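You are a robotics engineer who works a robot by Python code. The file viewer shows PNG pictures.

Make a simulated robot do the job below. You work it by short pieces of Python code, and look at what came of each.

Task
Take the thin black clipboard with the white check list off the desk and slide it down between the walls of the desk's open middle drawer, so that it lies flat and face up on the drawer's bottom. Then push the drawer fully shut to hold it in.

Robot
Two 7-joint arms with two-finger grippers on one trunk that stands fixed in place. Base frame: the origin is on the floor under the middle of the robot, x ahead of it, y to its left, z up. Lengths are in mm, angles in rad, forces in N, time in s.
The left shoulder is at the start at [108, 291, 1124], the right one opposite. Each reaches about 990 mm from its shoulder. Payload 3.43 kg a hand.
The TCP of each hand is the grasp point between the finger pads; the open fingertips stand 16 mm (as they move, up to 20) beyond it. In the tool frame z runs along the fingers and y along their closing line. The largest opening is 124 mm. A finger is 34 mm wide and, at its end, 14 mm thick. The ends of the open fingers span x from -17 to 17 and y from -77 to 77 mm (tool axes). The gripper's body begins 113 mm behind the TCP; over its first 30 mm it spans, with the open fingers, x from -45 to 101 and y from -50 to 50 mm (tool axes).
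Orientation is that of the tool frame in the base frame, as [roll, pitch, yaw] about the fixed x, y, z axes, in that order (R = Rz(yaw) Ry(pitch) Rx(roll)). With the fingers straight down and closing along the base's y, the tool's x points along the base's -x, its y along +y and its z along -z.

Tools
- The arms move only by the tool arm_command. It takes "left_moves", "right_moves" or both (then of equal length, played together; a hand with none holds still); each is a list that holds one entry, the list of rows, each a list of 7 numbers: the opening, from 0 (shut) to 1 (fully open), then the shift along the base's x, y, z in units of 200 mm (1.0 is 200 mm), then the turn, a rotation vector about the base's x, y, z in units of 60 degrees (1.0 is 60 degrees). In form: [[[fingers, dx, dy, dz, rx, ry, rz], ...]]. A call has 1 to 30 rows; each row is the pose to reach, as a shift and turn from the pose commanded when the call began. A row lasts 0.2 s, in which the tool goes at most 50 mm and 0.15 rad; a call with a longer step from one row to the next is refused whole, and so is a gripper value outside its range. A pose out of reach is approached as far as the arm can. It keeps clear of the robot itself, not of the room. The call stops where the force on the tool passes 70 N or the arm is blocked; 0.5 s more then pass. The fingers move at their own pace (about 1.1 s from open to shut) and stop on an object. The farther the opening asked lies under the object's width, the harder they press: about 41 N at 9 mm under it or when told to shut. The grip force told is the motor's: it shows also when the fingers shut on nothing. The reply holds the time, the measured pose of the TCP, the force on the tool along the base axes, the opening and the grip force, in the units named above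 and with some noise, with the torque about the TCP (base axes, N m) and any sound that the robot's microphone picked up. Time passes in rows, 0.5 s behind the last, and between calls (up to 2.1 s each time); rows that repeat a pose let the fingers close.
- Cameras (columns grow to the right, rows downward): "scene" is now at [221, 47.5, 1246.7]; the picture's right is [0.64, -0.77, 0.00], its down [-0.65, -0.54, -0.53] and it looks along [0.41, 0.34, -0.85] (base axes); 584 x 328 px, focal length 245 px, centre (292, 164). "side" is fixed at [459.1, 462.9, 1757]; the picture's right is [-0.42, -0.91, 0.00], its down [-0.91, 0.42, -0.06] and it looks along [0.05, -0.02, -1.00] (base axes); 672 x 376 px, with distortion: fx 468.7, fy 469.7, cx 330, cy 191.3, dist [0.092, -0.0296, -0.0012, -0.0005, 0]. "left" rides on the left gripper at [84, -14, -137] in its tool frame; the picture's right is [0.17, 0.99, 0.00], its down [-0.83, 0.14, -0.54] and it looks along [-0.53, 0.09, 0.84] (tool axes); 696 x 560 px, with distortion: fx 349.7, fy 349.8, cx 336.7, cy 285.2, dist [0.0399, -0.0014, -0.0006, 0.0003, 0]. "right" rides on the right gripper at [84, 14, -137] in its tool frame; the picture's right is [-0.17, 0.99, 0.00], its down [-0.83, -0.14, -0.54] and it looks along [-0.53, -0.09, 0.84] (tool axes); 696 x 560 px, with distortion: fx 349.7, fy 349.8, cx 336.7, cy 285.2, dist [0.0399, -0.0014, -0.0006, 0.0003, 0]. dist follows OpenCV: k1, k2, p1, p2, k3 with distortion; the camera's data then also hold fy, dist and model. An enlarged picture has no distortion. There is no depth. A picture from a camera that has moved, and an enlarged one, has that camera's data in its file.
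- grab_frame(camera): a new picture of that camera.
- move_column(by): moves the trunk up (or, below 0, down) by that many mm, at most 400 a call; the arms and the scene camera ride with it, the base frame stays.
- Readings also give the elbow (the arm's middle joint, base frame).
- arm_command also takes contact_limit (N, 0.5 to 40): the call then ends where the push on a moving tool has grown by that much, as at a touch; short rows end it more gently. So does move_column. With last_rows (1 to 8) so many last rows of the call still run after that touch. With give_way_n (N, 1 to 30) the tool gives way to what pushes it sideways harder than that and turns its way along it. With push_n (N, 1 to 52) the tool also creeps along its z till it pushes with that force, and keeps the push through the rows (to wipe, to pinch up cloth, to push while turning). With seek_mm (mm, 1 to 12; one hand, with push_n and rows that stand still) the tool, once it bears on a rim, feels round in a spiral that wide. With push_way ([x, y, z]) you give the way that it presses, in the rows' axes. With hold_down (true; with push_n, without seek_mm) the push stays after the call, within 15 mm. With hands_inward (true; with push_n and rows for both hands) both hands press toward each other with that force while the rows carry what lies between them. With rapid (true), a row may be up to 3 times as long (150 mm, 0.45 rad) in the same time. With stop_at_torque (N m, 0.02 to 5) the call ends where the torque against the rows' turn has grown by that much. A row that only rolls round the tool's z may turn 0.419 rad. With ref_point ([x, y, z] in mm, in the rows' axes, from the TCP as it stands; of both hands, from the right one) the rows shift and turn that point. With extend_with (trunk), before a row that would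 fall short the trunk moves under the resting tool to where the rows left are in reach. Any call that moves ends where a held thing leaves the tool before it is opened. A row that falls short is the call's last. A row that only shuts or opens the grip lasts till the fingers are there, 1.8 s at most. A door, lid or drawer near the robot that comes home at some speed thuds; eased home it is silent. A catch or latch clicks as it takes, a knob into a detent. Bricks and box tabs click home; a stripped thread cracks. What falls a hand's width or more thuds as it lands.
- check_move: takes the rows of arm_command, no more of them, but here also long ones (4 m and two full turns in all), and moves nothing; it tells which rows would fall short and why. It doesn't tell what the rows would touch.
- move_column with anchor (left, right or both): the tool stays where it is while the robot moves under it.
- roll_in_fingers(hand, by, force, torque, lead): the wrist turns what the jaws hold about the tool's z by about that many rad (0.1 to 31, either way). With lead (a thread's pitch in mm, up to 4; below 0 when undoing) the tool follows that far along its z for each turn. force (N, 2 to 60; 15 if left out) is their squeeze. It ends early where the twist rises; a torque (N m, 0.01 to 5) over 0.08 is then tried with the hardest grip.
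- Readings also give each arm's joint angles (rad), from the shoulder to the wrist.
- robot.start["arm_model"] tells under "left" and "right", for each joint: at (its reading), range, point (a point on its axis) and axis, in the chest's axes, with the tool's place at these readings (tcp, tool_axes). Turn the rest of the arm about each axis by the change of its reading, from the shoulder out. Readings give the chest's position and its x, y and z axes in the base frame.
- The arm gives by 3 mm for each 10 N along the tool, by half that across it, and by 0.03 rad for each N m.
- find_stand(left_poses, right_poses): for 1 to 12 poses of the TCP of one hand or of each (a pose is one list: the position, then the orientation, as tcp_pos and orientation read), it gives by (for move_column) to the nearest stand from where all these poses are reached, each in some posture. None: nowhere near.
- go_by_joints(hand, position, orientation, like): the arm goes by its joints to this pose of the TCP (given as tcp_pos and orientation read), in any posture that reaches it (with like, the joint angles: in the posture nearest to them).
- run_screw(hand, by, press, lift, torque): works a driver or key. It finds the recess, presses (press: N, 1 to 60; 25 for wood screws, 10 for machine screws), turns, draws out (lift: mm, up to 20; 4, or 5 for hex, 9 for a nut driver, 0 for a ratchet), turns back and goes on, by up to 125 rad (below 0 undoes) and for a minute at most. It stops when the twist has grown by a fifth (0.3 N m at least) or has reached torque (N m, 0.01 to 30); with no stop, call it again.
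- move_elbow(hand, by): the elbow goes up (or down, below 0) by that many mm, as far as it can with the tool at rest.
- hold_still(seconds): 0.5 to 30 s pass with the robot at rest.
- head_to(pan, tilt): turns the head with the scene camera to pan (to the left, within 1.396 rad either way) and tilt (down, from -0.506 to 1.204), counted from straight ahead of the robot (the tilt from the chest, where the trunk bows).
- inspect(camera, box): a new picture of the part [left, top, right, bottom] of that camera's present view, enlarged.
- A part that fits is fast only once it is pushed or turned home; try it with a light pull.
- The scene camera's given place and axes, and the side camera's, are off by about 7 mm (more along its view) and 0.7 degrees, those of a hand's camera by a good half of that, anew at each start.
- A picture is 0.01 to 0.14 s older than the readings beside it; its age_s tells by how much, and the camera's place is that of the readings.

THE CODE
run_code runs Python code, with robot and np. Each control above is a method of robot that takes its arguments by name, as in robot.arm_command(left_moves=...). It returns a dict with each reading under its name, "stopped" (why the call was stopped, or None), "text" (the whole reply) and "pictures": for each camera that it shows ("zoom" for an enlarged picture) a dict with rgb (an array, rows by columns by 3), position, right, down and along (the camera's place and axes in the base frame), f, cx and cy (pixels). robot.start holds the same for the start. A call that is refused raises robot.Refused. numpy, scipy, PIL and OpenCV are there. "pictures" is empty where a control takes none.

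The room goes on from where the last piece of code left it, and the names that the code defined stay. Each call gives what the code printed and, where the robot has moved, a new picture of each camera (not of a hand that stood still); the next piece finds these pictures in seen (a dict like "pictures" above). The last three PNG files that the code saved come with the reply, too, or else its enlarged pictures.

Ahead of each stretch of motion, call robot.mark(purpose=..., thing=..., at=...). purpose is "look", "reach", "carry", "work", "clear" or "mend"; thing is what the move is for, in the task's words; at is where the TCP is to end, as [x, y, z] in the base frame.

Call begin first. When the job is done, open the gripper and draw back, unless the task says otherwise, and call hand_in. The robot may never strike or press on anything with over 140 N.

Request:
begin()

```text
The code runs in /workdir/runs/start0.
time: 0.0
left_tcp_pos: [532.9, 471.4, 985.1]
left_orientation: [3.141, 0.001, -3.14]
left_wrist_force: [0.6, -1.4, -0.2]
left_torque: [0.0, 0.01, 0.01]
left_opening: 124.1
left_grip_force: 0.1
left_joint angles: [0.115, 2.286, 0.585, 1.847, -1.321, 0.557, 2.307]
left_elbow: [262.3, 571.3, 1340.4]
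right_tcp_pos: [511.4, -32.1, 991.4]
right_orientation: [-3.142, 0.0, 3.14]
right_wrist_force: [1.0, -0.4, 0.5]
right_torque: [-0.03, 0.03, 0.01]
right_opening: 123.9
right_grip_force: 0.1
right_joint angles: [2.941, 0.101, -1.916, 1.789, -1.147, 0.648, -3.011]
right_elbow: [403.0, -302.3, 1374.8]
trunk travel left (down, up): [-273.0, 318.0]
chest position: [90.6, 0.0, 1135.5]
chest axes: [[0.8, 0.0003, -0.6], [-0.0004, 1.0, 0.0], [0.6, 0.0002, 0.8]]
head pan, tilt: [0.7, 1.007]
at 0 s; pictures: scene, right, left, side
```

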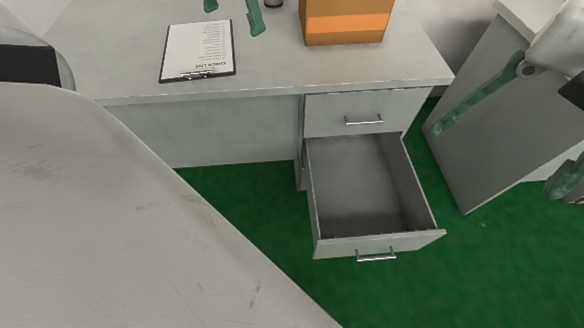

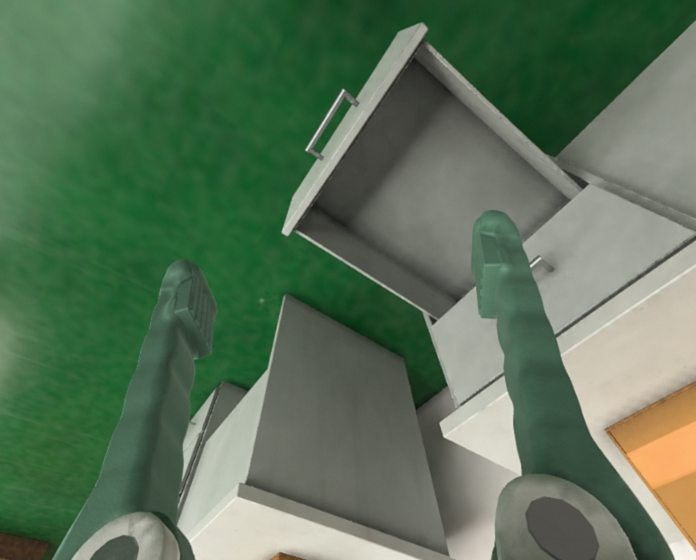

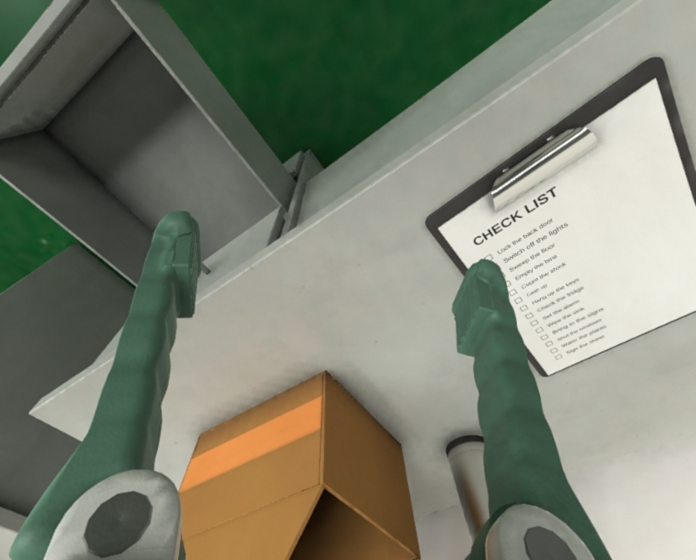

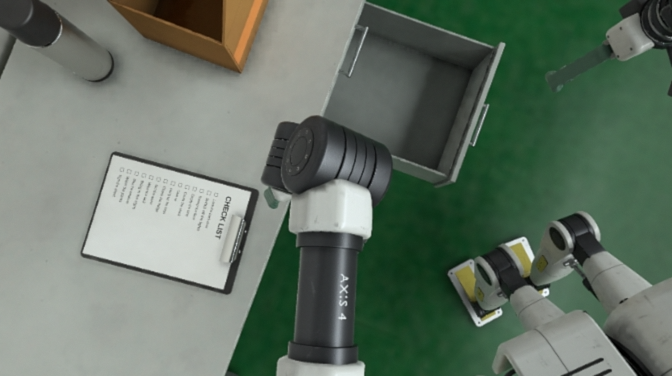

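```python
import json
s=robot.start
print(s.keys())
for k,v in s['pictures'].items():
    print(k,{a:(b if a!='rgb' else b.shape) for a,b in v.items()})
print(s['arm_model'])
print(s['text'])
import os
print(os.listdir('.'))
```

```text
dict_keys(['stopped', 'text', 'time', 'left_tcp_pos', 'left_orientation', 'left_wrist_force', 'left_torque', 'left_opening', 'left_grip_force', 'left_joint angles', 'left_elbow', 'right_tcp_pos', 'right_orientation', 'right_wrist_force', 'right_torque', 'right_opening', 'right_grip_force', 'right_joint angles', 'right_elbow', 'trunk travel left (down, up)', 'chest position', 'chest axes', 'head pan, tilt', 'pictures', 'arm_model'])
scene {'position': array([ 221. ,   47.5, 1246.7]), 'right': array([ 0.644, -0.765,  0.   ]), 'down': array([-0.6467, -0.5444, -0.5342]), 'along': array([ 0.4087,  0.3441, -0.8453]), 'f': 245.3, 'cx': 292.0, 'cy': 164.0, 'age_s': 0.045, 'rgb': (328, 584, 3)}
right {'position': array([ 428. ,  -17.7, 1128.9]), 'right': array([0.164 , 0.9865, 0.001 ]), 'down': array([ 0.8306, -0.1387,  0.5394]), 'along': array([ 0.5322, -0.0876, -0.8421]), 'f': 349.7, 'cx': 336.7, 'cy': 285.2, 'fy': 349.8, 'dist': array([ 0.0399, -0.0014, -0.0006,  0.0003,  0.    ]), 'model': 'radial', 'age_s': 0.038, 'rgb': (560, 696, 3)}
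left {'position': array([ 448.8,  456.1, 1123.1]), 'right': array([-1.668e-01,  9.860e-01, -7.000e-04]), 'down': array([0.8308, 0.1409, 0.5384]), 'along': array([ 0.531 ,  0.0891, -0.8427]), 'f': 349.7, 'cx': 336.7, 'cy': 285.2, 'fy': 349.8, 'dist': array([ 0.0399, -0.0014, -0.0006,  0.0003,  0.    ]), 'model': 'radial', 'age_s': 0.03, 'rgb': (560, 696, 3)}
side {'position': array([ 459.1,  462.9, 1757. ]), 'right': array([-0.4158, -0.9095,  0.    ]), 'down': array([-0.9079,  0.4151, -0.0586]), 'along': array([ 0.0533, -0.0244, -0.9983]), 'f': 468.7, 'cx': 330.0, 'cy': 191.3, 'fy': 469.7, 'dist': array([ 0.092 , -0.0296, -0.0012, -0.0005,  0.    ]), 'model': 'radial', 'age_s': 0.049, 'rgb': (376, 672, 3)}
{'left': {'at': [0.11606, 2.28568, 0.58538, 1.84569, -1.32034, 0.55763, 2.3082], 'range': [[-1.15192, 2.96706], [-0.40143, 2.56563], [-2.56563, 2.56563], [0.03491, 2.51327], [-1.46608, 1.46608], [-2.00713, 2.00713], [-3.00197, 3.00197]], 'point': [[20.0, 216.0, 0.0], [20.0, 291.0, 0.0], [11.2, 378.1, 75.2], [15.8, 569.9, 267.0], [232.2, 437.9, 378.1], [295.9, 469.4, 340.8], [328.9, 469.4, 296.8]], 'axis': [[0.0, -1.0, 0.0], [0.9933, 0.0, 0.1158], [0.0759, -0.7552, -0.6511], [0.6217, 0.5464, -0.5612], [-0.1386, -0.6285, -0.7654], [-0.5928, 0.6717, -0.4443], [-0.5999, -0.0002, 0.8001]], 'slides': [False, False, False, False, False, False, False], 'tcp': [442.9, 469.4, 144.7], 'tool_axes': [[-0.8001, -0.0008, -0.5999], [-0.0008, 1.0, -0.0003], [0.5999, 0.0002, -0.8001]]}, 'right': {'at': [2.94036, 0.10053, -1.9155, 1.78914, -1.14581, 0.64787, -3.00999], 'range': [[-1.15192, 2.96706], [-0.40143, 2.56563], [-2.56563, 2.56563], [0.03491, 2.51327], [-1.46608, 1.46608], [-2.00713, 2.00713], [-3.00197, 3.00197]], 'point': [[20.0, -216.1, 0.0], [20.0, -291.0, 0.0], [43.0, -302.5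, 112.5], [107.8, -299.5, 375.9], [198.5, -38.8, 355.3], [275.4, -32.4, 332.9], [308.4, -32.4, 289.0]], 'axis': [[0.0, -1.0, 0.0], [0.9798, 0.0, -0.1999], [0.1989, -0.1003, 0.9749], [-0.9154, 0.3363, 0.2213], [0.27, 0.1049, 0.9571], [-0.1053, 0.9913, -0.0789], [0.6002, 0.0001, -0.7998]], 'slides': [False, False, False, False, False, False, False], 'tcp': [422.4, -32.4, 137.0], 'tool_axes': [[-0.7998, -0.0003, -0.6002], [-0.0003, 1.0, -0.0001], [0.6002, 0.0001, -0.7998]]}}
time: 0.0
left_tcp_pos: [532.9, 471.4, 985.1]
left_orientation: [3.141, 0.001, -3.14]
left_wrist_force: [0.6, -1.4, -0.2]
left_torque: [0.0, 0.01, 0.01]
left_opening: 124.1
left_grip_force: 0.1
left_joint angles: [0.115, 2.286, 0.585, 1.847, -1.321, 0.557, 2.307]
left_elbow: [262.3, 571.3, 1340.4]
right_tcp_pos: [511.4, -32.1, 991.4]
right_orientation: [-3.142, 0.0, 3.14]
right_wrist_force: [1.0, -0.4, 0.5]
right_torque: [-0.03, 0.03, 0.01]
right_opening: 123.9
right_grip_force: 0.1
right_joint angles: [2.941, 0.101, -1.916, 1.789, -1.147, 0.648, -3.011]
right_elbow: [403.0, -302.3, 1374.8]
trunk travel left (down, up): [-273.0, 318.0]
chest position: [90.6, 0.0, 1135.5]
chest axes: [[0.8, 0.0003, -0.6], [-0.0004, 1.0, 0.0], [0.6, 0.0002, 0.8]]
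head pan, tilt: [0.7, 1.007]
['now.json', '.link', '.new', '.mark', '.shown', 'printed.txt', 'pics']
at 0 s; pictures: none, as the robot has not moved
```

```python
import cv2
from PIL import Image
P0=dict(s['pictures'])
Z={}
def zoom(cam,box,name):
    r=robot.inspect(camera=cam,box=box)
    p=r['pictures']['zoom']; Z[name]=p
    Image.fromarray(p['rgb']).save(name+'.png')
    print(name,{a:(b if a!='rgb' else b.shape) for a,b in p.items()})
    return p
zoom('side',[60,130,300,310],'side_cb')
zoom('scene',[140,0,280,110],'scene_cb')
zoom('left',[410,40,696,390],'left_cb')
```

```text
side_cb {'position': array([ 459.1,  462.9, 1757. ]), 'right': array([-0.4158, -0.9095,  0.    ]), 'down': array([-0.9079,  0.4151, -0.0586]), 'along': array([ 0.0533, -0.0244, -0.9983]), 'f': 989.3, 'cx': 644.8, 'cy': 128.8, 'age_s': 0.049, 'rgb': (378, 672, 3)}
scene_cb {'position': array([ 221. ,   47.5, 1246.7]), 'right': array([ 0.644, -0.765,  0.   ]), 'down': array([-0.6467, -0.5444, -0.5342]), 'along': array([ 0.4087,  0.3441, -0.8453]), 'f': 731.4, 'cx': 536.5, 'cy': 489.0, 'age_s': 0.045, 'rgb': (328, 584, 3)}
left_cb {'position': array([ 448.8,  456.1, 1123.1]), 'right': array([-1.668e-01,  9.860e-01, -7.000e-04]), 'down': array([0.8308, 0.1409, 0.5384]), 'along': array([ 0.531 ,  0.0891, -0.8427]), 'f': 570.8, 'cx': 127.0, 'cy': 391.6, 'age_s': 0.03, 'rgb': (562, 696, 3)}
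at 0 s; pictures: side_cb.png, scene_cb.png, left_cb.png
```

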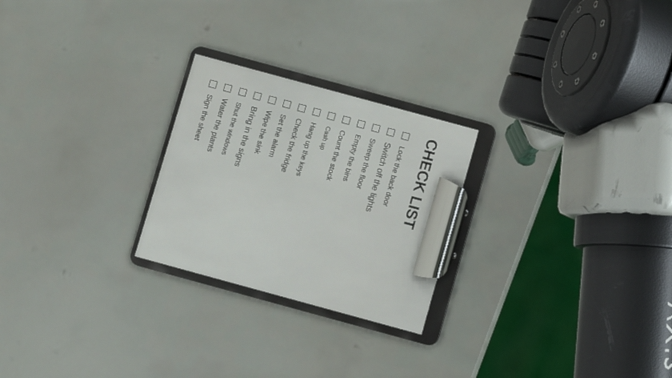

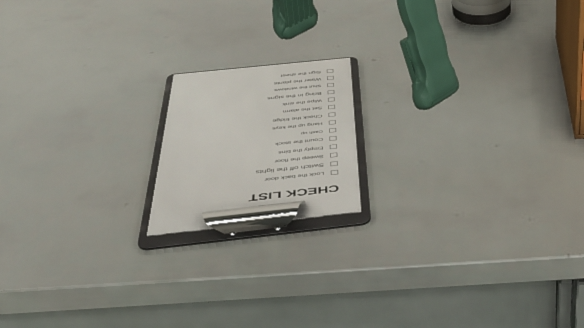

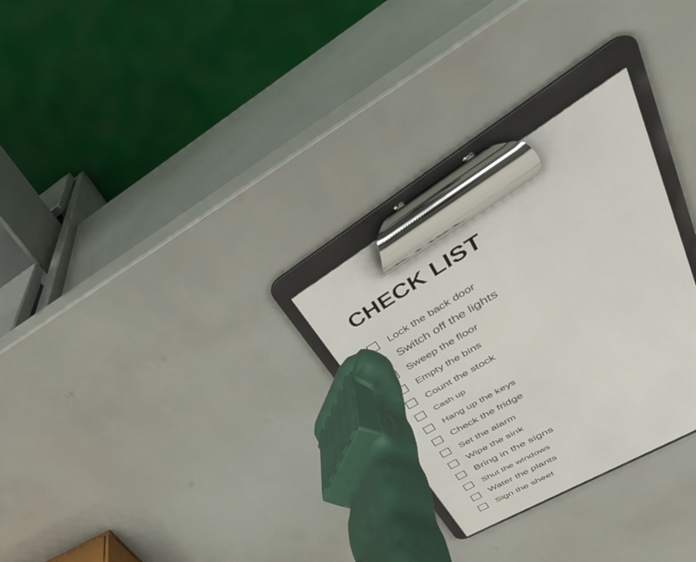

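```python
zoom('side',[300,0,540,200],'side_dr')
zoom('scene',[270,70,480,280],'scene_dr')
zoom('right',[260,10,660,350],'right_dr')
```

```text
side_dr {'position': array([ 459.1,  462.9, 1757. ]), 'right': array([-0.4158, -0.9095,  0.    ]), 'down': array([-0.9079,  0.4151, -0.0586]), 'along': array([ 0.0533, -0.0244, -0.9983]), 'f': 900.6, 'cx': 166.1, 'cy': 360.9, 'age_s': 0.049, 'rgb': (378, 672, 3)}
scene_dr {'position': array([ 221. ,   47.5, 1246.7]), 'right': array([ 0.644, -0.765,  0.   ]), 'down': array([-0.6467, -0.5444, -0.5342]), 'along': array([ 0.4087,  0.3441, -0.8453]), 'f': 383.1, 'cx': 162.4, 'cy': 146.8, 'age_s': 0.045, 'rgb': (328, 584, 3)}
right_dr {'position': array([ 428. ,  -17.7, 1128.9]), 'right': array([0.164 , 0.9865, 0.001 ]), 'down': array([ 0.8306, -0.1387,  0.5394]), 'along': array([ 0.5322, -0.0876, -0.8421]), 'f': 590.5, 'cx': 148.2, 'cy': 452.8, 'age_s': 0.038, 'rgb': (562, 696, 3)}
at 0 s; pictures: side_dr.png, scene_dr.png, right_dr.png
```

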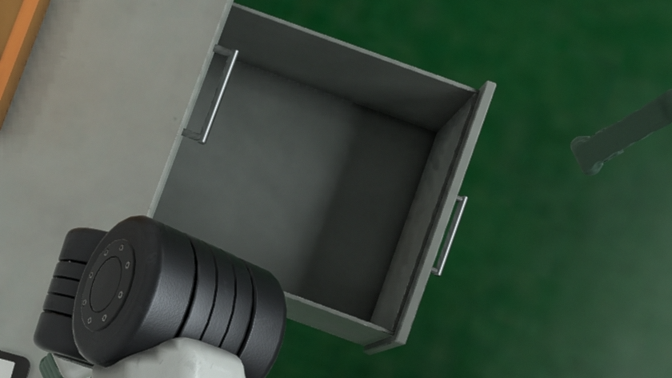

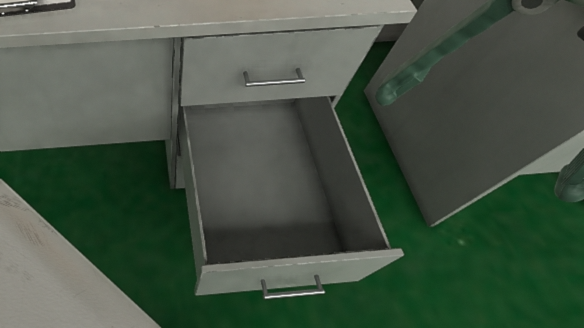

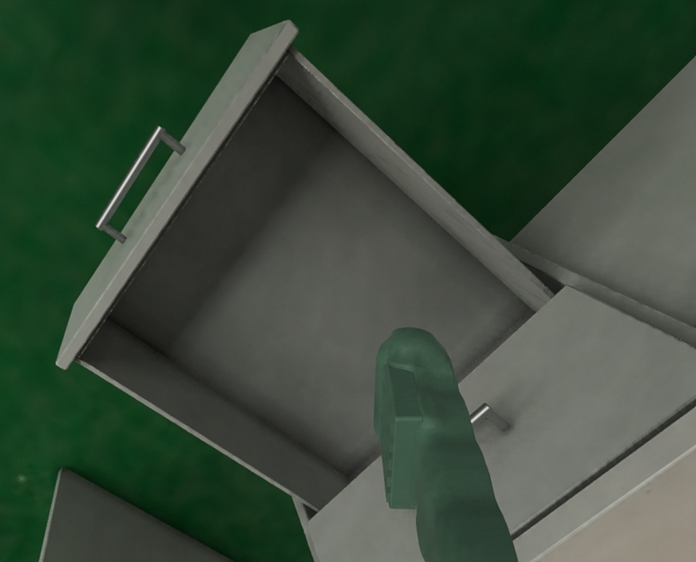

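```python
zoom('left',[0,0,340,300],'left_dr')
zoom('left',[470,100,620,230],'left_clip')
zoom('scene',[155,55,245,100],'scene_clip')
```

```text
left_dr {'position': array([ 448.8,  456.1, 1123.1]), 'right': array([-1.668e-01,  9.860e-01, -7.000e-04]), 'down': array([0.8308, 0.1409, 0.5384]), 'along': array([ 0.531 ,  0.0891, -0.8427]), 'f': 671.5, 'cx': 657.7, 'cy': 533.4, 'age_s': 0.03, 'rgb': (562, 696, 3)}
left_clip {'position': array([ 448.8,  456.1, 1123.1]), 'right': array([-1.668e-01,  9.860e-01, -7.000e-04]), 'down': array([0.8308, 0.1409, 0.5384]), 'along': array([ 0.531 ,  0.0891, -0.8427]), 'f': 1530.6, 'cx': -543.1, 'cy': 796.5, 'age_s': 0.03, 'rgb': (562, 696, 3)}
scene_clip {'position': array([ 221. ,   47.5, 1246.7]), 'right': array([ 0.644, -0.765,  0.   ]), 'down': array([-0.6467, -0.5444, -0.5342]), 'along': array([ 0.4087,  0.3441, -0.8453]), 'f': 1591.6, 'cx': 889.0, 'cy': 725.3, 'age_s': 0.045, 'rgb': (328, 584, 3)}
at 0 s; pictures: left_dr.png, left_clip.png, scene_clip.png
```

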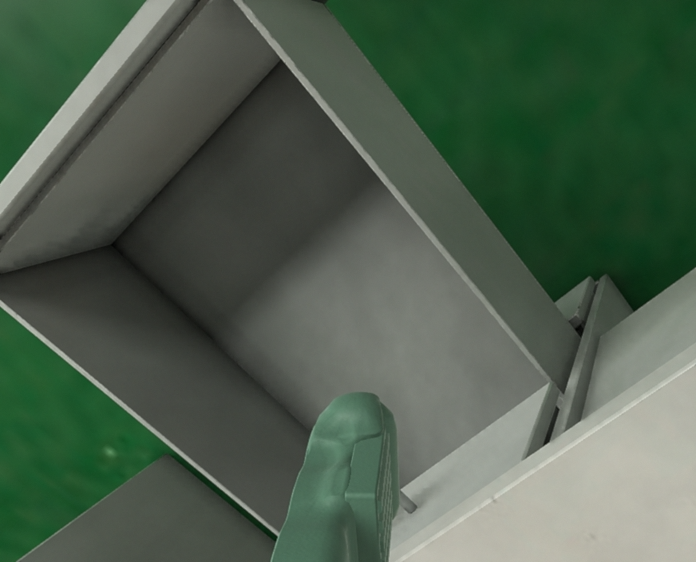

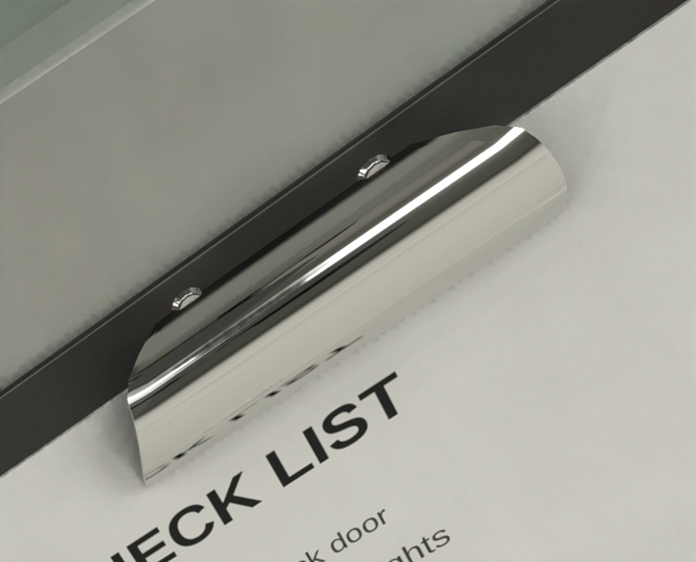

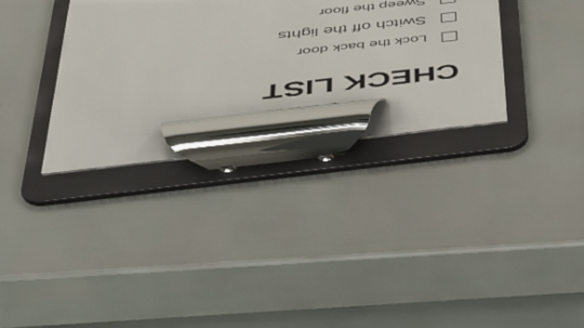

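```python
np.set_printoptions(precision=1,suppress=True,linewidth=160)
def ray(p,uv):
    u,v=uv
    fy=p.get('fy',p['f'])
    if 'dist' in p:
        K=np.array([[p['f'],0,p['cx']],[0,fy,p['cy']],[0,0,1]])
        x,y=cv2.undistortPoints(np.array([[[u,v]]],float),K,np.array(p['dist']))[0,0]
    else:
        x,y=(u-p['cx'])/p['f'],(v-p['cy'])/fy
    d=x*np.array(p['right'])+y*np.array(p['down'])+np.array(p['along'])
    return np.array(p['position'],float),d/np.linalg.norm(d)
def proj(p,X):
    X=np.atleast_2d(X)-p['position']
    c=np.stack([X@p['right'],X@p['down'],X@p['along']],1)
    K=np.array([[p['f'],0,p['cx']],[0,p.get('fy',p['f']),p['cy']],[0,0,1]])
    uv,_=cv2.projectPoints(c.astype(float),np.zeros(3),np.zeros(3),K,np.array(p.get('dist',np.zeros(5)),float))
    return uv[:,0]
def tri(obs):
    A=np.zeros((3,3));b=np.zeros(3);R=[]
    for p,uv in obs:
        o,d=ray(p,uv);M=np.eye(3)-np.outer(d,d);A+=M;b+=M@o;R.append((o,M))
    X=np.linalg.solve(A,b)
    return X,np.array([np.linalg.norm(M@(X-o)) for o,M in R])
def onz(p,uv,z):
    o,d=ray(p,uv);return o+d*(z-o[2])/d[2]
F={
'paperTL':[('side_cb',(478.5,130)),('scene_cb',(361.5,211.5)),('left_cb',(291,297))],
'paperTR':[('side_cb',(422,335)),('scene_cb',(147,235.5)),('left_cb',(627,68))],
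'paperBL':[('side_cb',(196,54)),('scene_cb',(350.5,58)),('left_cb',(467,537))],
'paperBR':[('side_cb',(135,256.5)),('scene_cb',(173,74.5))],
'rivL':[('side_cb',(466.5,213)),('scene_clip',(326,158)),('left_clip',(187,298))],
'rivR':[('side_cb',(455,255.5)),('scene_clip',(227,169.5)),('left_clip',(373,167))],
'clipFL':[('side_cb',(443,176)),('left_clip',(146,486))],
'clipFR':[('side_cb',(415,276)),('left_clip',(566,202))],
'frontTopOuterR':[('side_dr',(496,83)),('scene_dr',(404,254.5)),('right_dr',(56,363))],
'frontTopInnerR':[('side_dr',(487,81)),('scene_dr',(400,249)),('right_dr',(66,369))],
'frontTopOuterL':[('side_dr',(405,344)),('scene_dr',(202,273)),('right_dr',(290,20))],
'frontTopInnerL':[('side_dr',(395,341)),('scene_dr',(202,266)),('right_dr',(299,29))],
'floorFR':[('side_dr',(436,132)),('right_dr',(108,317)),('left_dr',(114,244))],
'floorFL':[('right_dr',(276,75))],
'wallTopFR':[('side_dr',(476,92)),('scene_dr',(388,248)),('right_dr',(78,359))],
'wallTopFL':[('side_dr',(391,332)),('scene_dr',(205,264)),('right_dr',(292,51))],
'handleR':[('side_dr',(465.5,197)),('scene_dr',(324,292)),('right_dr',(99,226))],
'handleL':[('side_dr',(439,275)),('scene_dr',(264,296.5)),('right_dr',(161,129))],
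'tophandleR':[('side_dr',(236,51)),('scene_dr',(305,80))],
'tophandleL':[('side_dr',(203,142)),('scene_dr',(245,85)),('right_dr',(487,406))],
'topdrawerBL':[('scene_dr',(181,106)),('right_dr',(566,286)),('left_dr',(549,383))],
}
for k,o in F.items():
    if len(o)>1: print(k,*tri([(Z[n],uv) for n,uv in o]))
```

```text
paperTL [581.3 586.9 775.5] [3.6 6.2 3.5]
paperTR [422.9 719.6 776.8] [5.2 5.2 0.2]
paperBL [770.5 812.  774. ] [5.6 6.6 3. ]
paperBR [610.6 945.4 776.8] [5.6 5.6]
rivL [512.1 631.5 775.7] [4.  5.3 1.6]
rivR [478.9 658.9 776. ] [4.  4.7 0.9]
clipFL [552.5 639.6 777.5] [0.7 0.7]
clipFR [475.7 705.5 773.2] [2.2 2.2]
frontTopOuterR [ 693.2 -168.3  494.4] [5.1 6.3 4. ]
frontTopInnerR [ 702.6 -159.5  490.3] [4.9 5.4 2.5]
frontTopOuterL [410.6 112.7 491.5] [3.8 4.6 2.1]
frontTopInnerL [420.2 121.6 488.5] [4.9 6.5 4. ]
floorFR [ 689.9 -119.5  327.3] [ 2.6 11.3 12.6]
wallTopFR [ 697.6 -144.5  477. ] [5.1 5.  2.6]
wallTopFL [433.6 118.7 472.2] [3.3 4.1 2.9]
handleR [571.6 -99.3 390. ] [5.1 6.3 3.1]
handleL [481.4  -8.9 390.6] [5.2 5.  2.7]
tophandleR [851.2 180.7 618.5] [6.2 6.2]
tophandleL [760.  271.1 611.4] [2.9 5.2 3.6]
topdrawerBL [689.1 388.8 509.7] [6.5 3.2 3.9]
at 0 s; pictures: none, as the robot has not moved
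```

```python
zoom('scene',[300,110,410,170],'scene_back')
zoom('scene',[190,0,280,45],'scene_fing')
zoom('right',[130,250,250,370],'right_fing')
```

```text
scene_back {'position': array([ 221. ,   47.5, 1246.7]), 'right': array([ 0.6, -0.8,  0. ]), 'down': array([-0.6, -0.5, -0.5]), 'along': array([ 0.4,  0.3, -0.8]), 'f': 1302.2, 'cx': -42.5, 'cy': 291.4, 'age_s': 0.045, 'rgb': (328, 584, 3)}
scene_fing {'position': array([ 221. ,   47.5, 1246.7]), 'right': array([ 0.6, -0.8,  0. ]), 'down': array([-0.6, -0.5, -0.5]), 'along': array([ 0.4,  0.3, -0.8]), 'f': 1591.6, 'cx': 661.9, 'cy': 1064.2, 'age_s': 0.045, 'rgb': (328, 584, 3)}
right_fing {'position': array([ 428. ,  -17.7, 1128.9]), 'right': array([0.2, 1. , 0. ]), 'down': array([ 0.8, -0.1,  0.5]), 'along': array([ 0.5, -0.1, -0.8]), 'f': 1644.3, 'cx': 1030.6, 'cy': 164.9, 'age_s': 0.038, 'rgb': (562, 696, 3)}
at 0 s; pictures: scene_back.png, scene_fing.png, right_fing.png
```

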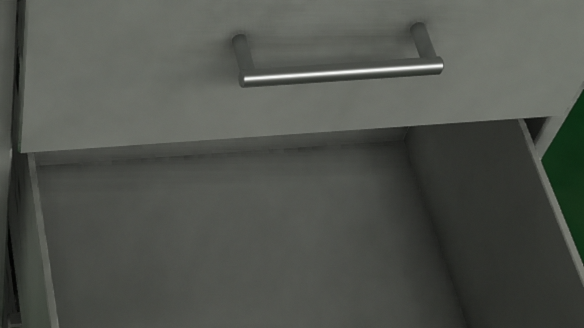

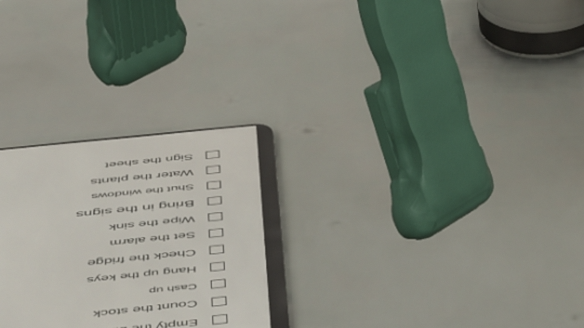

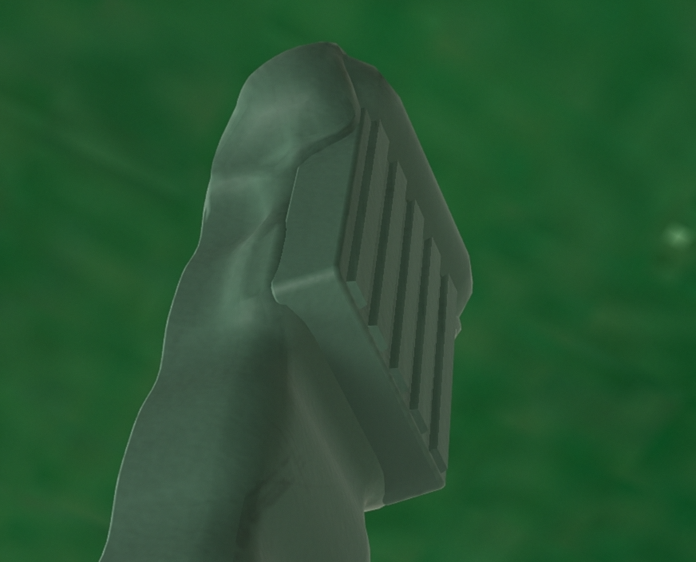

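```python
zoom('side',[200,205,270,275],'side_clip')
zoom('side',[530,0,672,110],'side_hand')
zoom('scene',[420,0,584,220],'scene_hand')
```

```text
side_clip {'position': array([ 459.1,  462.9, 1757. ]), 'right': array([-0.4, -0.9,  0. ]), 'down': array([-0.9,  0.4, -0.1]), 'along': array([ 0.1, -0. , -1. ]), 'f': 2542.2, 'cx': 848.0, 'cy': -73.9, 'age_s': 0.049, 'rgb': (378, 672, 3)}
side_hand {'position': array([ 459.1,  462.9, 1757. ]), 'right': array([-0.4, -0.9,  0. ]), 'down': array([-0.9,  0.4, -0.1]), 'along': array([ 0.1, -0. , -1. ]), 'f': 1642.5, 'cx': -507.2, 'cy': 650.1, 'age_s': 0.049, 'rgb': (378, 672, 3)}
scene_hand {'position': array([ 221. ,   47.5, 1246.7]), 'right': array([ 0.6, -0.8,  0. ]), 'down': array([-0.6, -0.5, -0.5]), 'along': array([ 0.4,  0.3, -0.8]), 'f': 365.7, 'cx': 148.7, 'cy': 244.5, 'age_s': 0.045, 'rgb': (328, 584, 3)}
at 0 s; pictures: side_clip.png, side_hand.png, scene_hand.png
```

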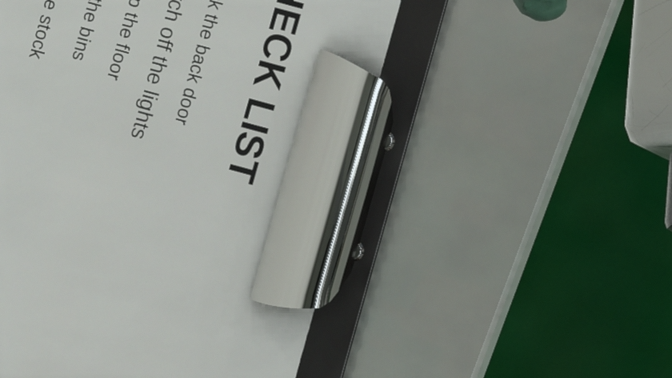

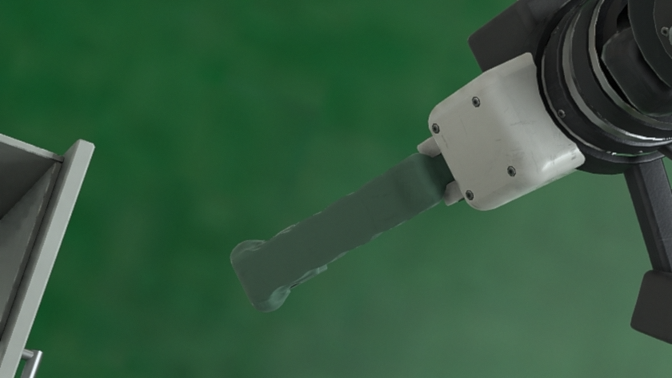

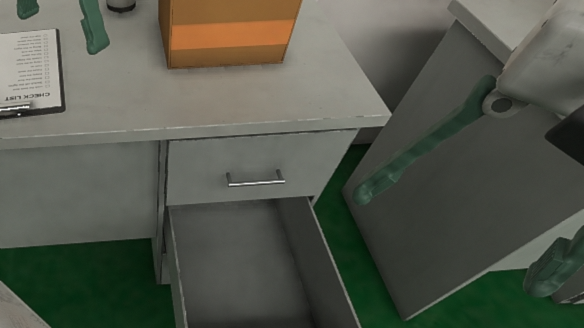

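```python
from PIL import ImageDraw
X0={k:tri([(Z[n],uv) for n,uv in o])[0] for k,o in F.items() if len(o)>1}
TILES={}
def tile(cam,X,name,pics=None,half=90,mag=5.0):
    p=(pics or P0)[cam]; H,W=p['rgb'].shape[:2]
    u,v=proj(p,X)[0]
    if not(0<u<W and 0<v<H): return None
    w,h=W/mag,H/mag
    l=min(max(u-w/2,0),W-w);t=min(max(v-h/2,0),H-h)
    z=robot.inspect(camera=cam,box=[float(l),float(t),float(l+w),float(t+h)])['pictures']['zoom']
    uu,vv=np.round(proj(z,X)[0]).astype(int)
    im=Image.fromarray(z['rgb']).crop((uu-half,vv-half,uu+half,vv+half))
    q=dict(z);q['cx']=z['cx']-(uu-half);q['cy']=z['cy']-(vv-half);q['rgb']=np.array(im);q['cam']=cam
    TILES[(name,cam)]=q
    return q
def mosaic(items,fn,cols=5):
    n=len(items);S=TILES[items[0]]['rgb'].shape[0]+20
    M=Image.new('RGB',(cols*S,((n+cols-1)//cols)*S),(0,0,0));d=ImageDraw.Draw(M)
    for i,k in enumerate(items):
        x,y=(i%cols)*S,(i//cols)*S
        a=TILES[k]['rgb'].astype(float); lo,hi=np.percentile(a,1),np.percentile(a,99.7)
        a=np.clip((a-lo)/(hi-lo+1e-6),0,1)**0.8*255
        M.paste(Image.fromarray(a.astype(np.uint8)),(x,y));d.text((x+2,y+S-18),f'{k[0]} {k[1]} @{x},{y}',fill=(255,255,0))
        TILES[k]['off']=(x,y)
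    M.save(fn)
X0['deskR']=tri([(P0['scene'],(455,77)),(P0['right'],(442,436)),(P0['left'],(30,412))])[0]
X0['boxL']=tri([(P0['scene'],(306,46)),(P0['side'],(241,73)),(P0['left'],(327,371))])[0]
print(X0['deskR'],X0['boxL'])
it=[]
for k,cams in [('paperTL',['side','scene','left']),('paperTR',['side','scene','left']),('paperBL',['side','scene','left']),('paperBR',['side','scene']),('deskR',['scene','left','right']),('boxL',['side','scene','left']),('topdrawerBL',['scene','left','right'])]:
    for c in cams:
        if tile(c,X0[k],k) is not None: it.append((k,c))
mosaic(it,'m1.png')
it2=[]
for k,cams in [('frontTopInnerR',['side','scene','right']),('frontTopInnerL',['side','scene','right']),('floorFR',['side','right','left']),('handleR',['side','scene','right']),('handleL',['side','scene','right']),('tophandleL',['side','scene','right']),('tophandleR',['side','scene'])]:
    for c in cams:
        if tile(c,X0[k],k) is not None: it2.append((k,c))
mosaic(it2,'m2.png')
```

```text
[984.6  69.2 767.6] [821.8 503.1 770.4]
at 0 s; pictures: m1.png, m2.png
```

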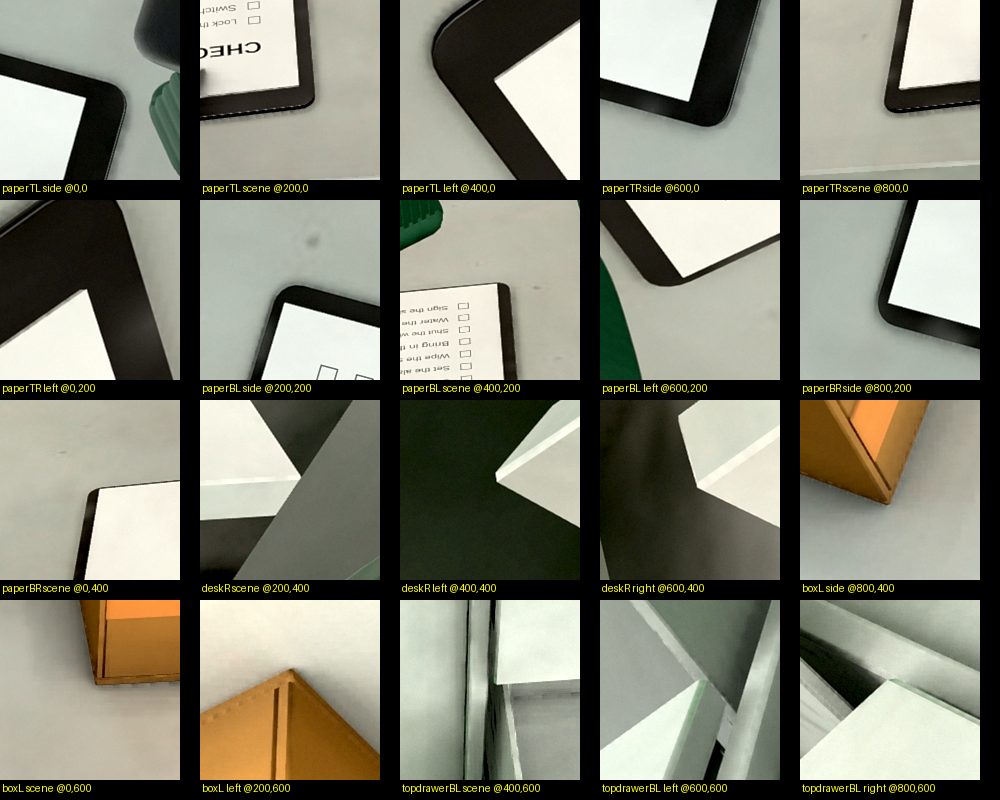

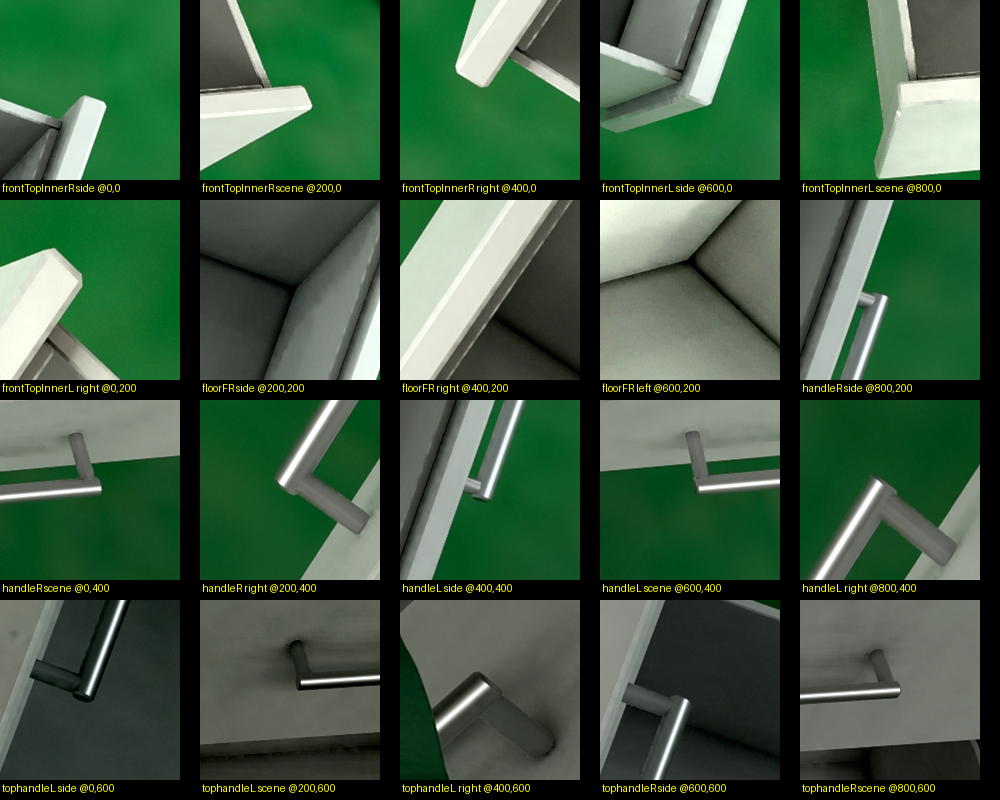

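```python
from scipy.optimize import least_squares
from scipy.spatial.transform import Rotation as Rot
picks={('paperTL','side'):(86,98),('paperTL','scene'):(299,84.5),('paperTL','left'):(494,79),('paperTR','side'):(689,101.5),('paperTR','scene'):(900,89.5),('paperTR','left'):(86,289),
('paperBL','side'):(284,302),('paperBL','scene'):(497,283),('paperBL','left'):(683,278),('paperBR','side'):(888,303),('paperBR','scene'):(99,489),
('deskR','scene'):(301,476),('deskR','left'):(496,480),('deskR','right'):(698,488),('boxL','side'):(889,504),('boxL','scene'):(96,684),('boxL','left'):(291,668),
('topdrawerBL','scene'):(496,685),('topdrawerBL','left'):(701,679),('topdrawerBL','right'):(892,679),
('frontTopInnerR','side'):(86,96),('frontTopInnerR','scene'):(304,86),('frontTopInnerR','right'):(485,87),('frontTopInnerL','side'):(686,95),('frontTopInnerL','scene'):(900,83),('frontTopInnerL','right'):(81,279),
('floorFR','side'):(295,288),('floorFR','left'):(691,261),
('handleR','side'):(881,296),('handleR','scene'):(101,486),('handleR','right'):(285,486),('handleL','side'):(481,497),('handleL','scene'):(697,486),('handleL','right'):(885,484),
('tophandleL','side'):(83,696),('tophandleL','scene'):(299,683),('tophandleL','right'):(489,683),('tophandleR','side'):(681,699),('tophandleR','scene'):(900,689)}
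OBS=[]
for k,(a,b) in picks.items():
    q=TILES[k];OBS.append((k[0],k[1],q,(a-q['off'][0],b-q['off'][1])))
for n,z,c,uv in [('rivL','side_clip','side',(389,142)),('rivL','scene_clip','scene',(326,158)),('rivL','left_clip','left',(187,298)),('rivR','side_clip','side',(358,251)),('rivR','scene_clip','scene',(227,169.5)),('rivR','left_clip','left',(373,167))]:
    OBS.append((n,c,Z[z],uv))
CAMS=['scene','side','left','right']
def corr(p,e):
    B=np.stack([p['right'],p['down'],p['along']],1)
    B2=B@Rot.from_rotvec(e[3:6]).as_matrix()
    q=dict(p);q['position']=p['position']+B@e[:3];q['right'],q['down'],q['along']=B2.T
    return q
def BA(OBS,extra=None):
    names=sorted({o[0] for o in OBS})
    x0=np.concatenate([np.zeros(24)]+[tri([(o[2],o[3]) for o in OBS if o[0]==n])[0] for n in names])
    def res(x):
        E={c:x[6*i:6*i+6] for i,c in enumerate(CAMS)};X={n:x[24+3*i:27+3*i] for i,n in enumerate(names)}
        r=[]
        for n,c,p,uv in OBS:
            r+=list((proj(corr(p,E[c]),X[n])[0]-np.array(uv))/p['f']/0.0012)
        for c in CAMS:
            k=1 if c in('scene','side') else 0.55
            r+=list(E[c][:3]/(np.array([4,4,6])*k))+list(E[c][3:]/(0.007*k))
        zz=[X[n][2] for n in ['paperTL','paperTR','paperBL','paperBR']];m=np.mean(zz)
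        r+=[(z-m)/0.3 for z in zz]+[(X['deskR'][2]-m+4)/1.0,(X['boxL'][2]-m+4)/1.0]
        for a in ['frontTopInner','handle','tophandle','riv']: r.append((X[a+'L'][2]-X[a+'R'][2])/0.7)
        if extra: r+=extra(X,E)
        return np.array(r)
    S=least_squares(res,x0,x_scale=np.concatenate([np.tile([1,1,1,.002,.002,.002],4),np.ones(3*len(names))]))
    C=np.linalg.inv(S.jac.T@S.jac);sd=np.sqrt(np.diag(C));x=S.x
    E={c:x[6*i:6*i+6] for i,c in enumerate(CAMS)};X={n:x[24+3*i:27+3*i] for i,n in enumerate(names)}
    print('rms',np.sqrt(np.mean(S.fun**2)))
    for c in CAMS: print(c,E[c][:3],E[c][3:]*1000)
    for i,n in enumerate(names): print(n,X[n],'uv',uvz(X[n]),sd[24+3*i:27+3*i])
    return E,X
def uvz(X): X=np.asarray(X,float);return np.array([(X[0]-X[1])/2**.5,(X[0]+X[1])/2**.5,X[2]])
def xyz(u,v,z): return np.array([(u+v)/2**.5,(v-u)/2**.5,z])
E,X=BA(OBS)
```

```text
rms 0.34593757870940045
scene [-1.4  2.7  0.2] [-4.5 -6.1  1.6]
side [-2.9 -0.3 -2.3] [1.8 3.5 3.5]
left [-1.4 -0.1 -1. ] [-3.8  3.8 -3.3]
right [0.9 0.2 0.7] [ 0.  -2.6  3. ]
boxL [820.4 504.  766.4] uv [223.8 936.5 766.4] [3.4 2.4 3.5]
deskR [986.8  70.6 766. ] uv [647.9 747.7 766. ] [4.4 2.4 3.5]
floorFR [ 696.2 -146.5  283.9] uv [595.8 388.7 283.9] [ 4.1  6.3 10.5]
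frontTopInnerL [418.4 120.2 486.6] uv [210.9 380.9 486.6] [2.2 2.1 5.8]
frontTopInnerR [ 701.9 -162.7  486.7] uv [611.4 381.3 486.7] [3.6 3.5 5.9]
handleL [480.3 -10.1 379.8] uv [346.7 332.5 379.8] [2.6 2.7 7.3]
handleR [ 572.1 -102.4  379.8] uv [477.  332.1 379.8] [3.1 3.2 7.3]
paperBL [771.4 815.3 770.2] uv [ -31.1 1122.   770.2] [3.4 4.1 3.4]
paperBR [610.7 950.  770.2] uv [-239.9 1103.6  770.2] [3.  4.9 3.4]
paperTL [581.7 589.2 770.2] uv [ -5.3 828.  770.2] [2.3 2.6 3.4]
paperTR [421.8 723.6 770.2] uv [-213.4  809.9  770.2] [2.2 3.4 3.4]
rivL [511.8 634.6 769.5] uv [-86.8 810.6 769.5] [2.2 2.9 3.5]
rivR [478.4 662.6 769.5] uv [-130.2  806.8  769.5] [2.2 3.1 3.5]
topdrawerBL [689.8 392.2 502.2] uv [210.4 765.1 502.2] [3.1 2.2 5.2]
tophandleL [761.3 271.6 606.9] uv [346.2 730.4 606.9] [3.3 2.1 4.5]
tophandleR [854.7 179.2 606.8] uv [477.6 731.1 606.8] [3.9 2.2 4.6]
at 0 s; pictures: none, as the robot has not moved
```

```python
def cz(n,c): return corr(Z[n],E[c])
zp=X['paperTL'][2]
ax=(X['paperBL']+X['paperBR']-X['paperTL']-X['paperTR']);ax[2]=0;ax/=np.linalg.norm(ax)
ay=np.array([-ax[1],ax[0],0]);O=(X['paperTL']+X['paperTR'])/2
print('yaw',np.degrees(np.arctan2(ax[1],ax[0])),O)
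def b(Xp): d=Xp-O;return np.array([d@ax,d@ay,d[2]])
for n,c,pts in [('side_clip','side',[(323,49),(252,298),(440,0),(343,377)]),('left_clip','left',[(146,486),(566,202),(0,393),(557,0)]),('scene_clip','scene',[(386,99),(163,123)]),('side_cb','side',[(300,72),(300,312),(163,150),(486,170)])]:
    for uv in pts: print(n,uv,b(onz(cz(n,c),uv,zp)))
def onplane(p,uv,P,n):
    o,d=ray(p,uv);return o+d*((P-o)@n)/(d@n)
print('profile')
for uv in [(146,486),(138,455),(131,420),(127,395),(131,372),(143,346),(165,315)]: print(b(onplane(cz('left_clip','left'),uv,O-51*ay,ay)))
for uv in [(566,202),(565,180),(554,155),(538,137),(520,127),(500,125),(470,128)]: print(b(onplane(cz('left_clip','left'),uv,O+51*ay,ay)))
for uv in [(252,298),(280,306),(300,308),(318,308),(330,302)]: print('side',b(onplane(cz('side_clip','side'),uv,O+51*ay,ay)))
for uv in [(386,99),(374,106),(368,118),(366,133)]: print('scene',b(onplane(cz('scene_clip','scene'),uv,O-51*ay,ay)))
print('drawer')
for k in ['wallTopFR','wallTopFL','frontTopOuterR','frontTopOuterL']:
    Xk,e=tri([(cz(n,n.split('_')[0]),uv) for n,uv in F[k]]);print(k,uvz(Xk),e)
for zf in (284,295):
  print('back',uvz(onz(cz('scene_back','scene'),(407,141),zf)),uvz(onz(cz('scene_back','scene'),(40,165),zf)),uvz(onz(cz('scene_back','scene'),(465,325),zf)))
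print('desk edge',uvz(onz(cz('side_clip','side'),(615,0),766)),uvz(onz(cz('side_clip','side'),(474,377),766)))
print('cab',uvz(tri([(corr(P0['scene'],E['scene']),(464,214)),(corr(P0['right'],E['right']),(287,295))])[0]),uvz(tri([(corr(P0['scene'],E['scene']),(493,3)),(corr(P0['right'],E['right']),(447,556))])[0]))
print('cabtop',uvz(onz(corr(P0['right'],E['right']),(240,495),770)))
print('boxtop',uvz(tri([(corr(P0['side'],E['side']),(222,42)),(corr(P0['left'],E['left']),(323,486))])[0]))
print('bottle',uvz(onz(corr(P0['side'],E['side']),(97,65),766)))
```

```text
yaw 50.07693624913904 [501.7 656.4 770.2]
side_clip (323, 49) [ 23.8 -50.1   0. ]
side_clip (252, 298) [24.  49.5  0. ]
side_clip (440, 0) [-14.9 -80.3   0. ]
side_clip (343, 377) [-18.1  69.4   0. ]
left_clip (146, 486) [ 24.7 -49.7   0. ]
left_clip (566, 202) [23.9 51.1  0. ]
left_clip (0, 393) [-18.6 -65.3   0. ]
left_clip (557, 0) [-17.6  63.3   0. ]
scene_clip (386, 99) [ 26.3 -49.3   0. ]
scene_clip (163, 123) [27.3 52.7  0. ]
side_cb (300, 72) [ 188.6 -114.2    0. ]
side_cb (300, 312) [121.4 114.9   0. ]
side_cb (163, 150) [298.4  -3.3   0. ]
side_cb (486, 170) [-18.2 -68.3   0. ]
profile
[ 17.4 -51.   12.1]
[ -1.  -51.   29.8]
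[-20.4 -51.   49.8]
[-33.1 -51.   63.6]
[-46.8 -51.   82.7]
[-62.3 -51.  107.4]
[-79.1 -51.  136. ]
[23.8 51.   0.2]
[16.9 51.   3.7]
[10.3 51.   3.6]
[ 6.3 51.   0.2]
[ 4.9 51.  -5.6]
[  6.2  51.  -14. ]
[ 10.1  51.  -28.6]
side [ 26.2  51.  -10.8]
side [14.6 51.  -9.9]
side [  8.5  51.  -19. ]
side [  4.   51.  -32.3]
side [  4.5  51.  -58.4]
scene [ 17.  -51.    6.6]
scene [-15.4 -51.   26.6]
scene [-36.3 -51.   35.9]
scene [-50.3 -51.   38.9]
drawer
wallTopFR [597.9 388.8 468.5] [0.6 1.5 1.2]
wallTopFL [221.5 388.8 467.2] [1.3 2.4 1.5]
frontTopOuterR [612.1 368.8 485.4] [0.8 0.4 1. ]
frontTopOuterL [209.4 368.3 486.5] [0.8 1.3 1.5]
back [598.6 916.3 284. ] [253.3 918.6 284. ] [594.8 715.9 284. ]
back [593.2 908.  295. ] [251.8 910.2 295. ] [589.4 709.9 295. ]
desk edge [ -4.6 747.8 766. ] [-160.2  747.8  766. ]
cab [1040.2  569.8   22.4] [1998.3 2295.4  195. ]
cabtop [1001.8  549.6  770. ]
boxtop [229.1 944.4 922.5]
bottle [ 133.3 1222.6  766. ]
at 0 s; pictures: none, as the robot has not moved
```

```python
def dens(pts,n=200):
    pts=np.array(pts,float);t=np.r_[0,np.cumsum(np.linalg.norm(np.diff(pts,axis=0),axis=1))]
    tt=np.linspace(0,t[-1],n);return np.stack([np.interp(tt,t,pts[:,0]),np.interp(tt,t,pts[:,1])],1)
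def match(pa,A,pb,B):
    for a in A:
        best=min((tri([(pa,a),(pb,q)]) for q in dens(B)),key=lambda t:t[1].sum())
        print(a,b(best[0]),best[1].sum().round(2))
L=cz('left_clip','left');Sd=cz('side_clip','side');Sc=cz('scene_clip','scene')
sideL=[(323,49),(350,60),(372,72),(385,84),(391,98),(391,115)];sideR=[(252,298),(280,306),(300,308),(318,308),(330,302),(340,288)]
leftR=[(566,202),(565,180),(554,155),(538,137),(520,127),(500,125),(470,128),(430,140)];leftL=[(146,486),(138,455),(131,420),(127,395),(131,372),(143,346),(165,315)]
match(L,leftR,Sd,sideR);print()
match(L,leftL,Sd,sideL);print()
match(Sc,[(386,99),(374,106),(368,118),(366,133),(343,153)],Sd,sideL);print()
match(Sc,[(163,123),(165,137),(171,148),(205,167)],L,leftR)
zoom('scene',[175,65,220,85],'scene_clip2')
zoom('left',[485,120,605,215],'left_clip2')
im=Image.fromarray(Z['scene_clip2']['rgb']).resize((1168,656),Image.LANCZOS);im.save('scene_clip2.png')
```

```text
(566, 202) [20.2 48.6  6.1] 0.02
(565, 180) [12.4 48.  11.4] 0.02
(554, 155) [ 3.7 46.4 15.1] 0.02
(538, 137) [-2.2 44.9 15.6] 0.0
(520, 127) [-3.7 44.8 10.4] 0.01
(500, 125) [ 2.  48.  -6.2] 0.02
(470, 128) [-7.8 38.5  5.8] 0.01
(430, 140) [ 33.7  61.1 -81.3] 0.0

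(146, 486) [ 22.2 -50.1   4.2] 0.01
(138, 455) [  9.3 -49.   12.1] 0.03
(131, 420) [ -0.4 -46.6  13.7] 0.05
(127, 395) [ -4.4 -44.   10.2] 0.06
(131, 372) [ -6.8 -40.4   6.8] 0.05
(143, 346) [ -8.3 -35.    2.4] 0.1
(165, 315) [ -9.4 -29.9  -0.3] 5.2

(386, 99) [ 22.  -50.1   3. ] 0.03
(374, 106) [  2.5 -47.5  13.9] 0.01
(368, 118) [ -4.1 -44.5  12.9] 0.05
(366, 133) [ -5.6 -41.8   6.4] 0.07
(343, 153) [ -8.8 -31.   -0.1] 2.72

(163, 123) [15.5 48.8  8.3] 0.01
(165, 137) [25.8 54.2 -6.4] 0.03
(171, 148) [-4.9 43.4  9.7] 0.03
(205, 167) [-8.2 32.3  0.4] 1.17
scene_clip2 {'position': array([ 221. ,   47.5, 1246.7]), 'right': array([ 0.6, -0.8,  0. ]), 'down': array([-0.6, -0.5, -0.5]), 'along': array([ 0.4,  0.3, -0.8]), 'f': 3183.2, 'cx': 1518.4, 'cy': 1319.0, 'age_s': 0.045, 'rgb': (328, 584, 3)}
left_clip2 {'position': array([ 448.8,  456.1, 1123.1]), 'right': array([-0.2,  1. , -0. ]), 'down': array([0.8, 0.1, 0.5]), 'along': array([ 0.5,  0.1, -0.8]), 'f': 2090.4, 'cx': -871.0, 'cy': 970.8, 'age_s': 0.03, 'rgb': (562, 696, 3)}
at 0 s; pictures: left_clip2.png, scene_clip2.png
```

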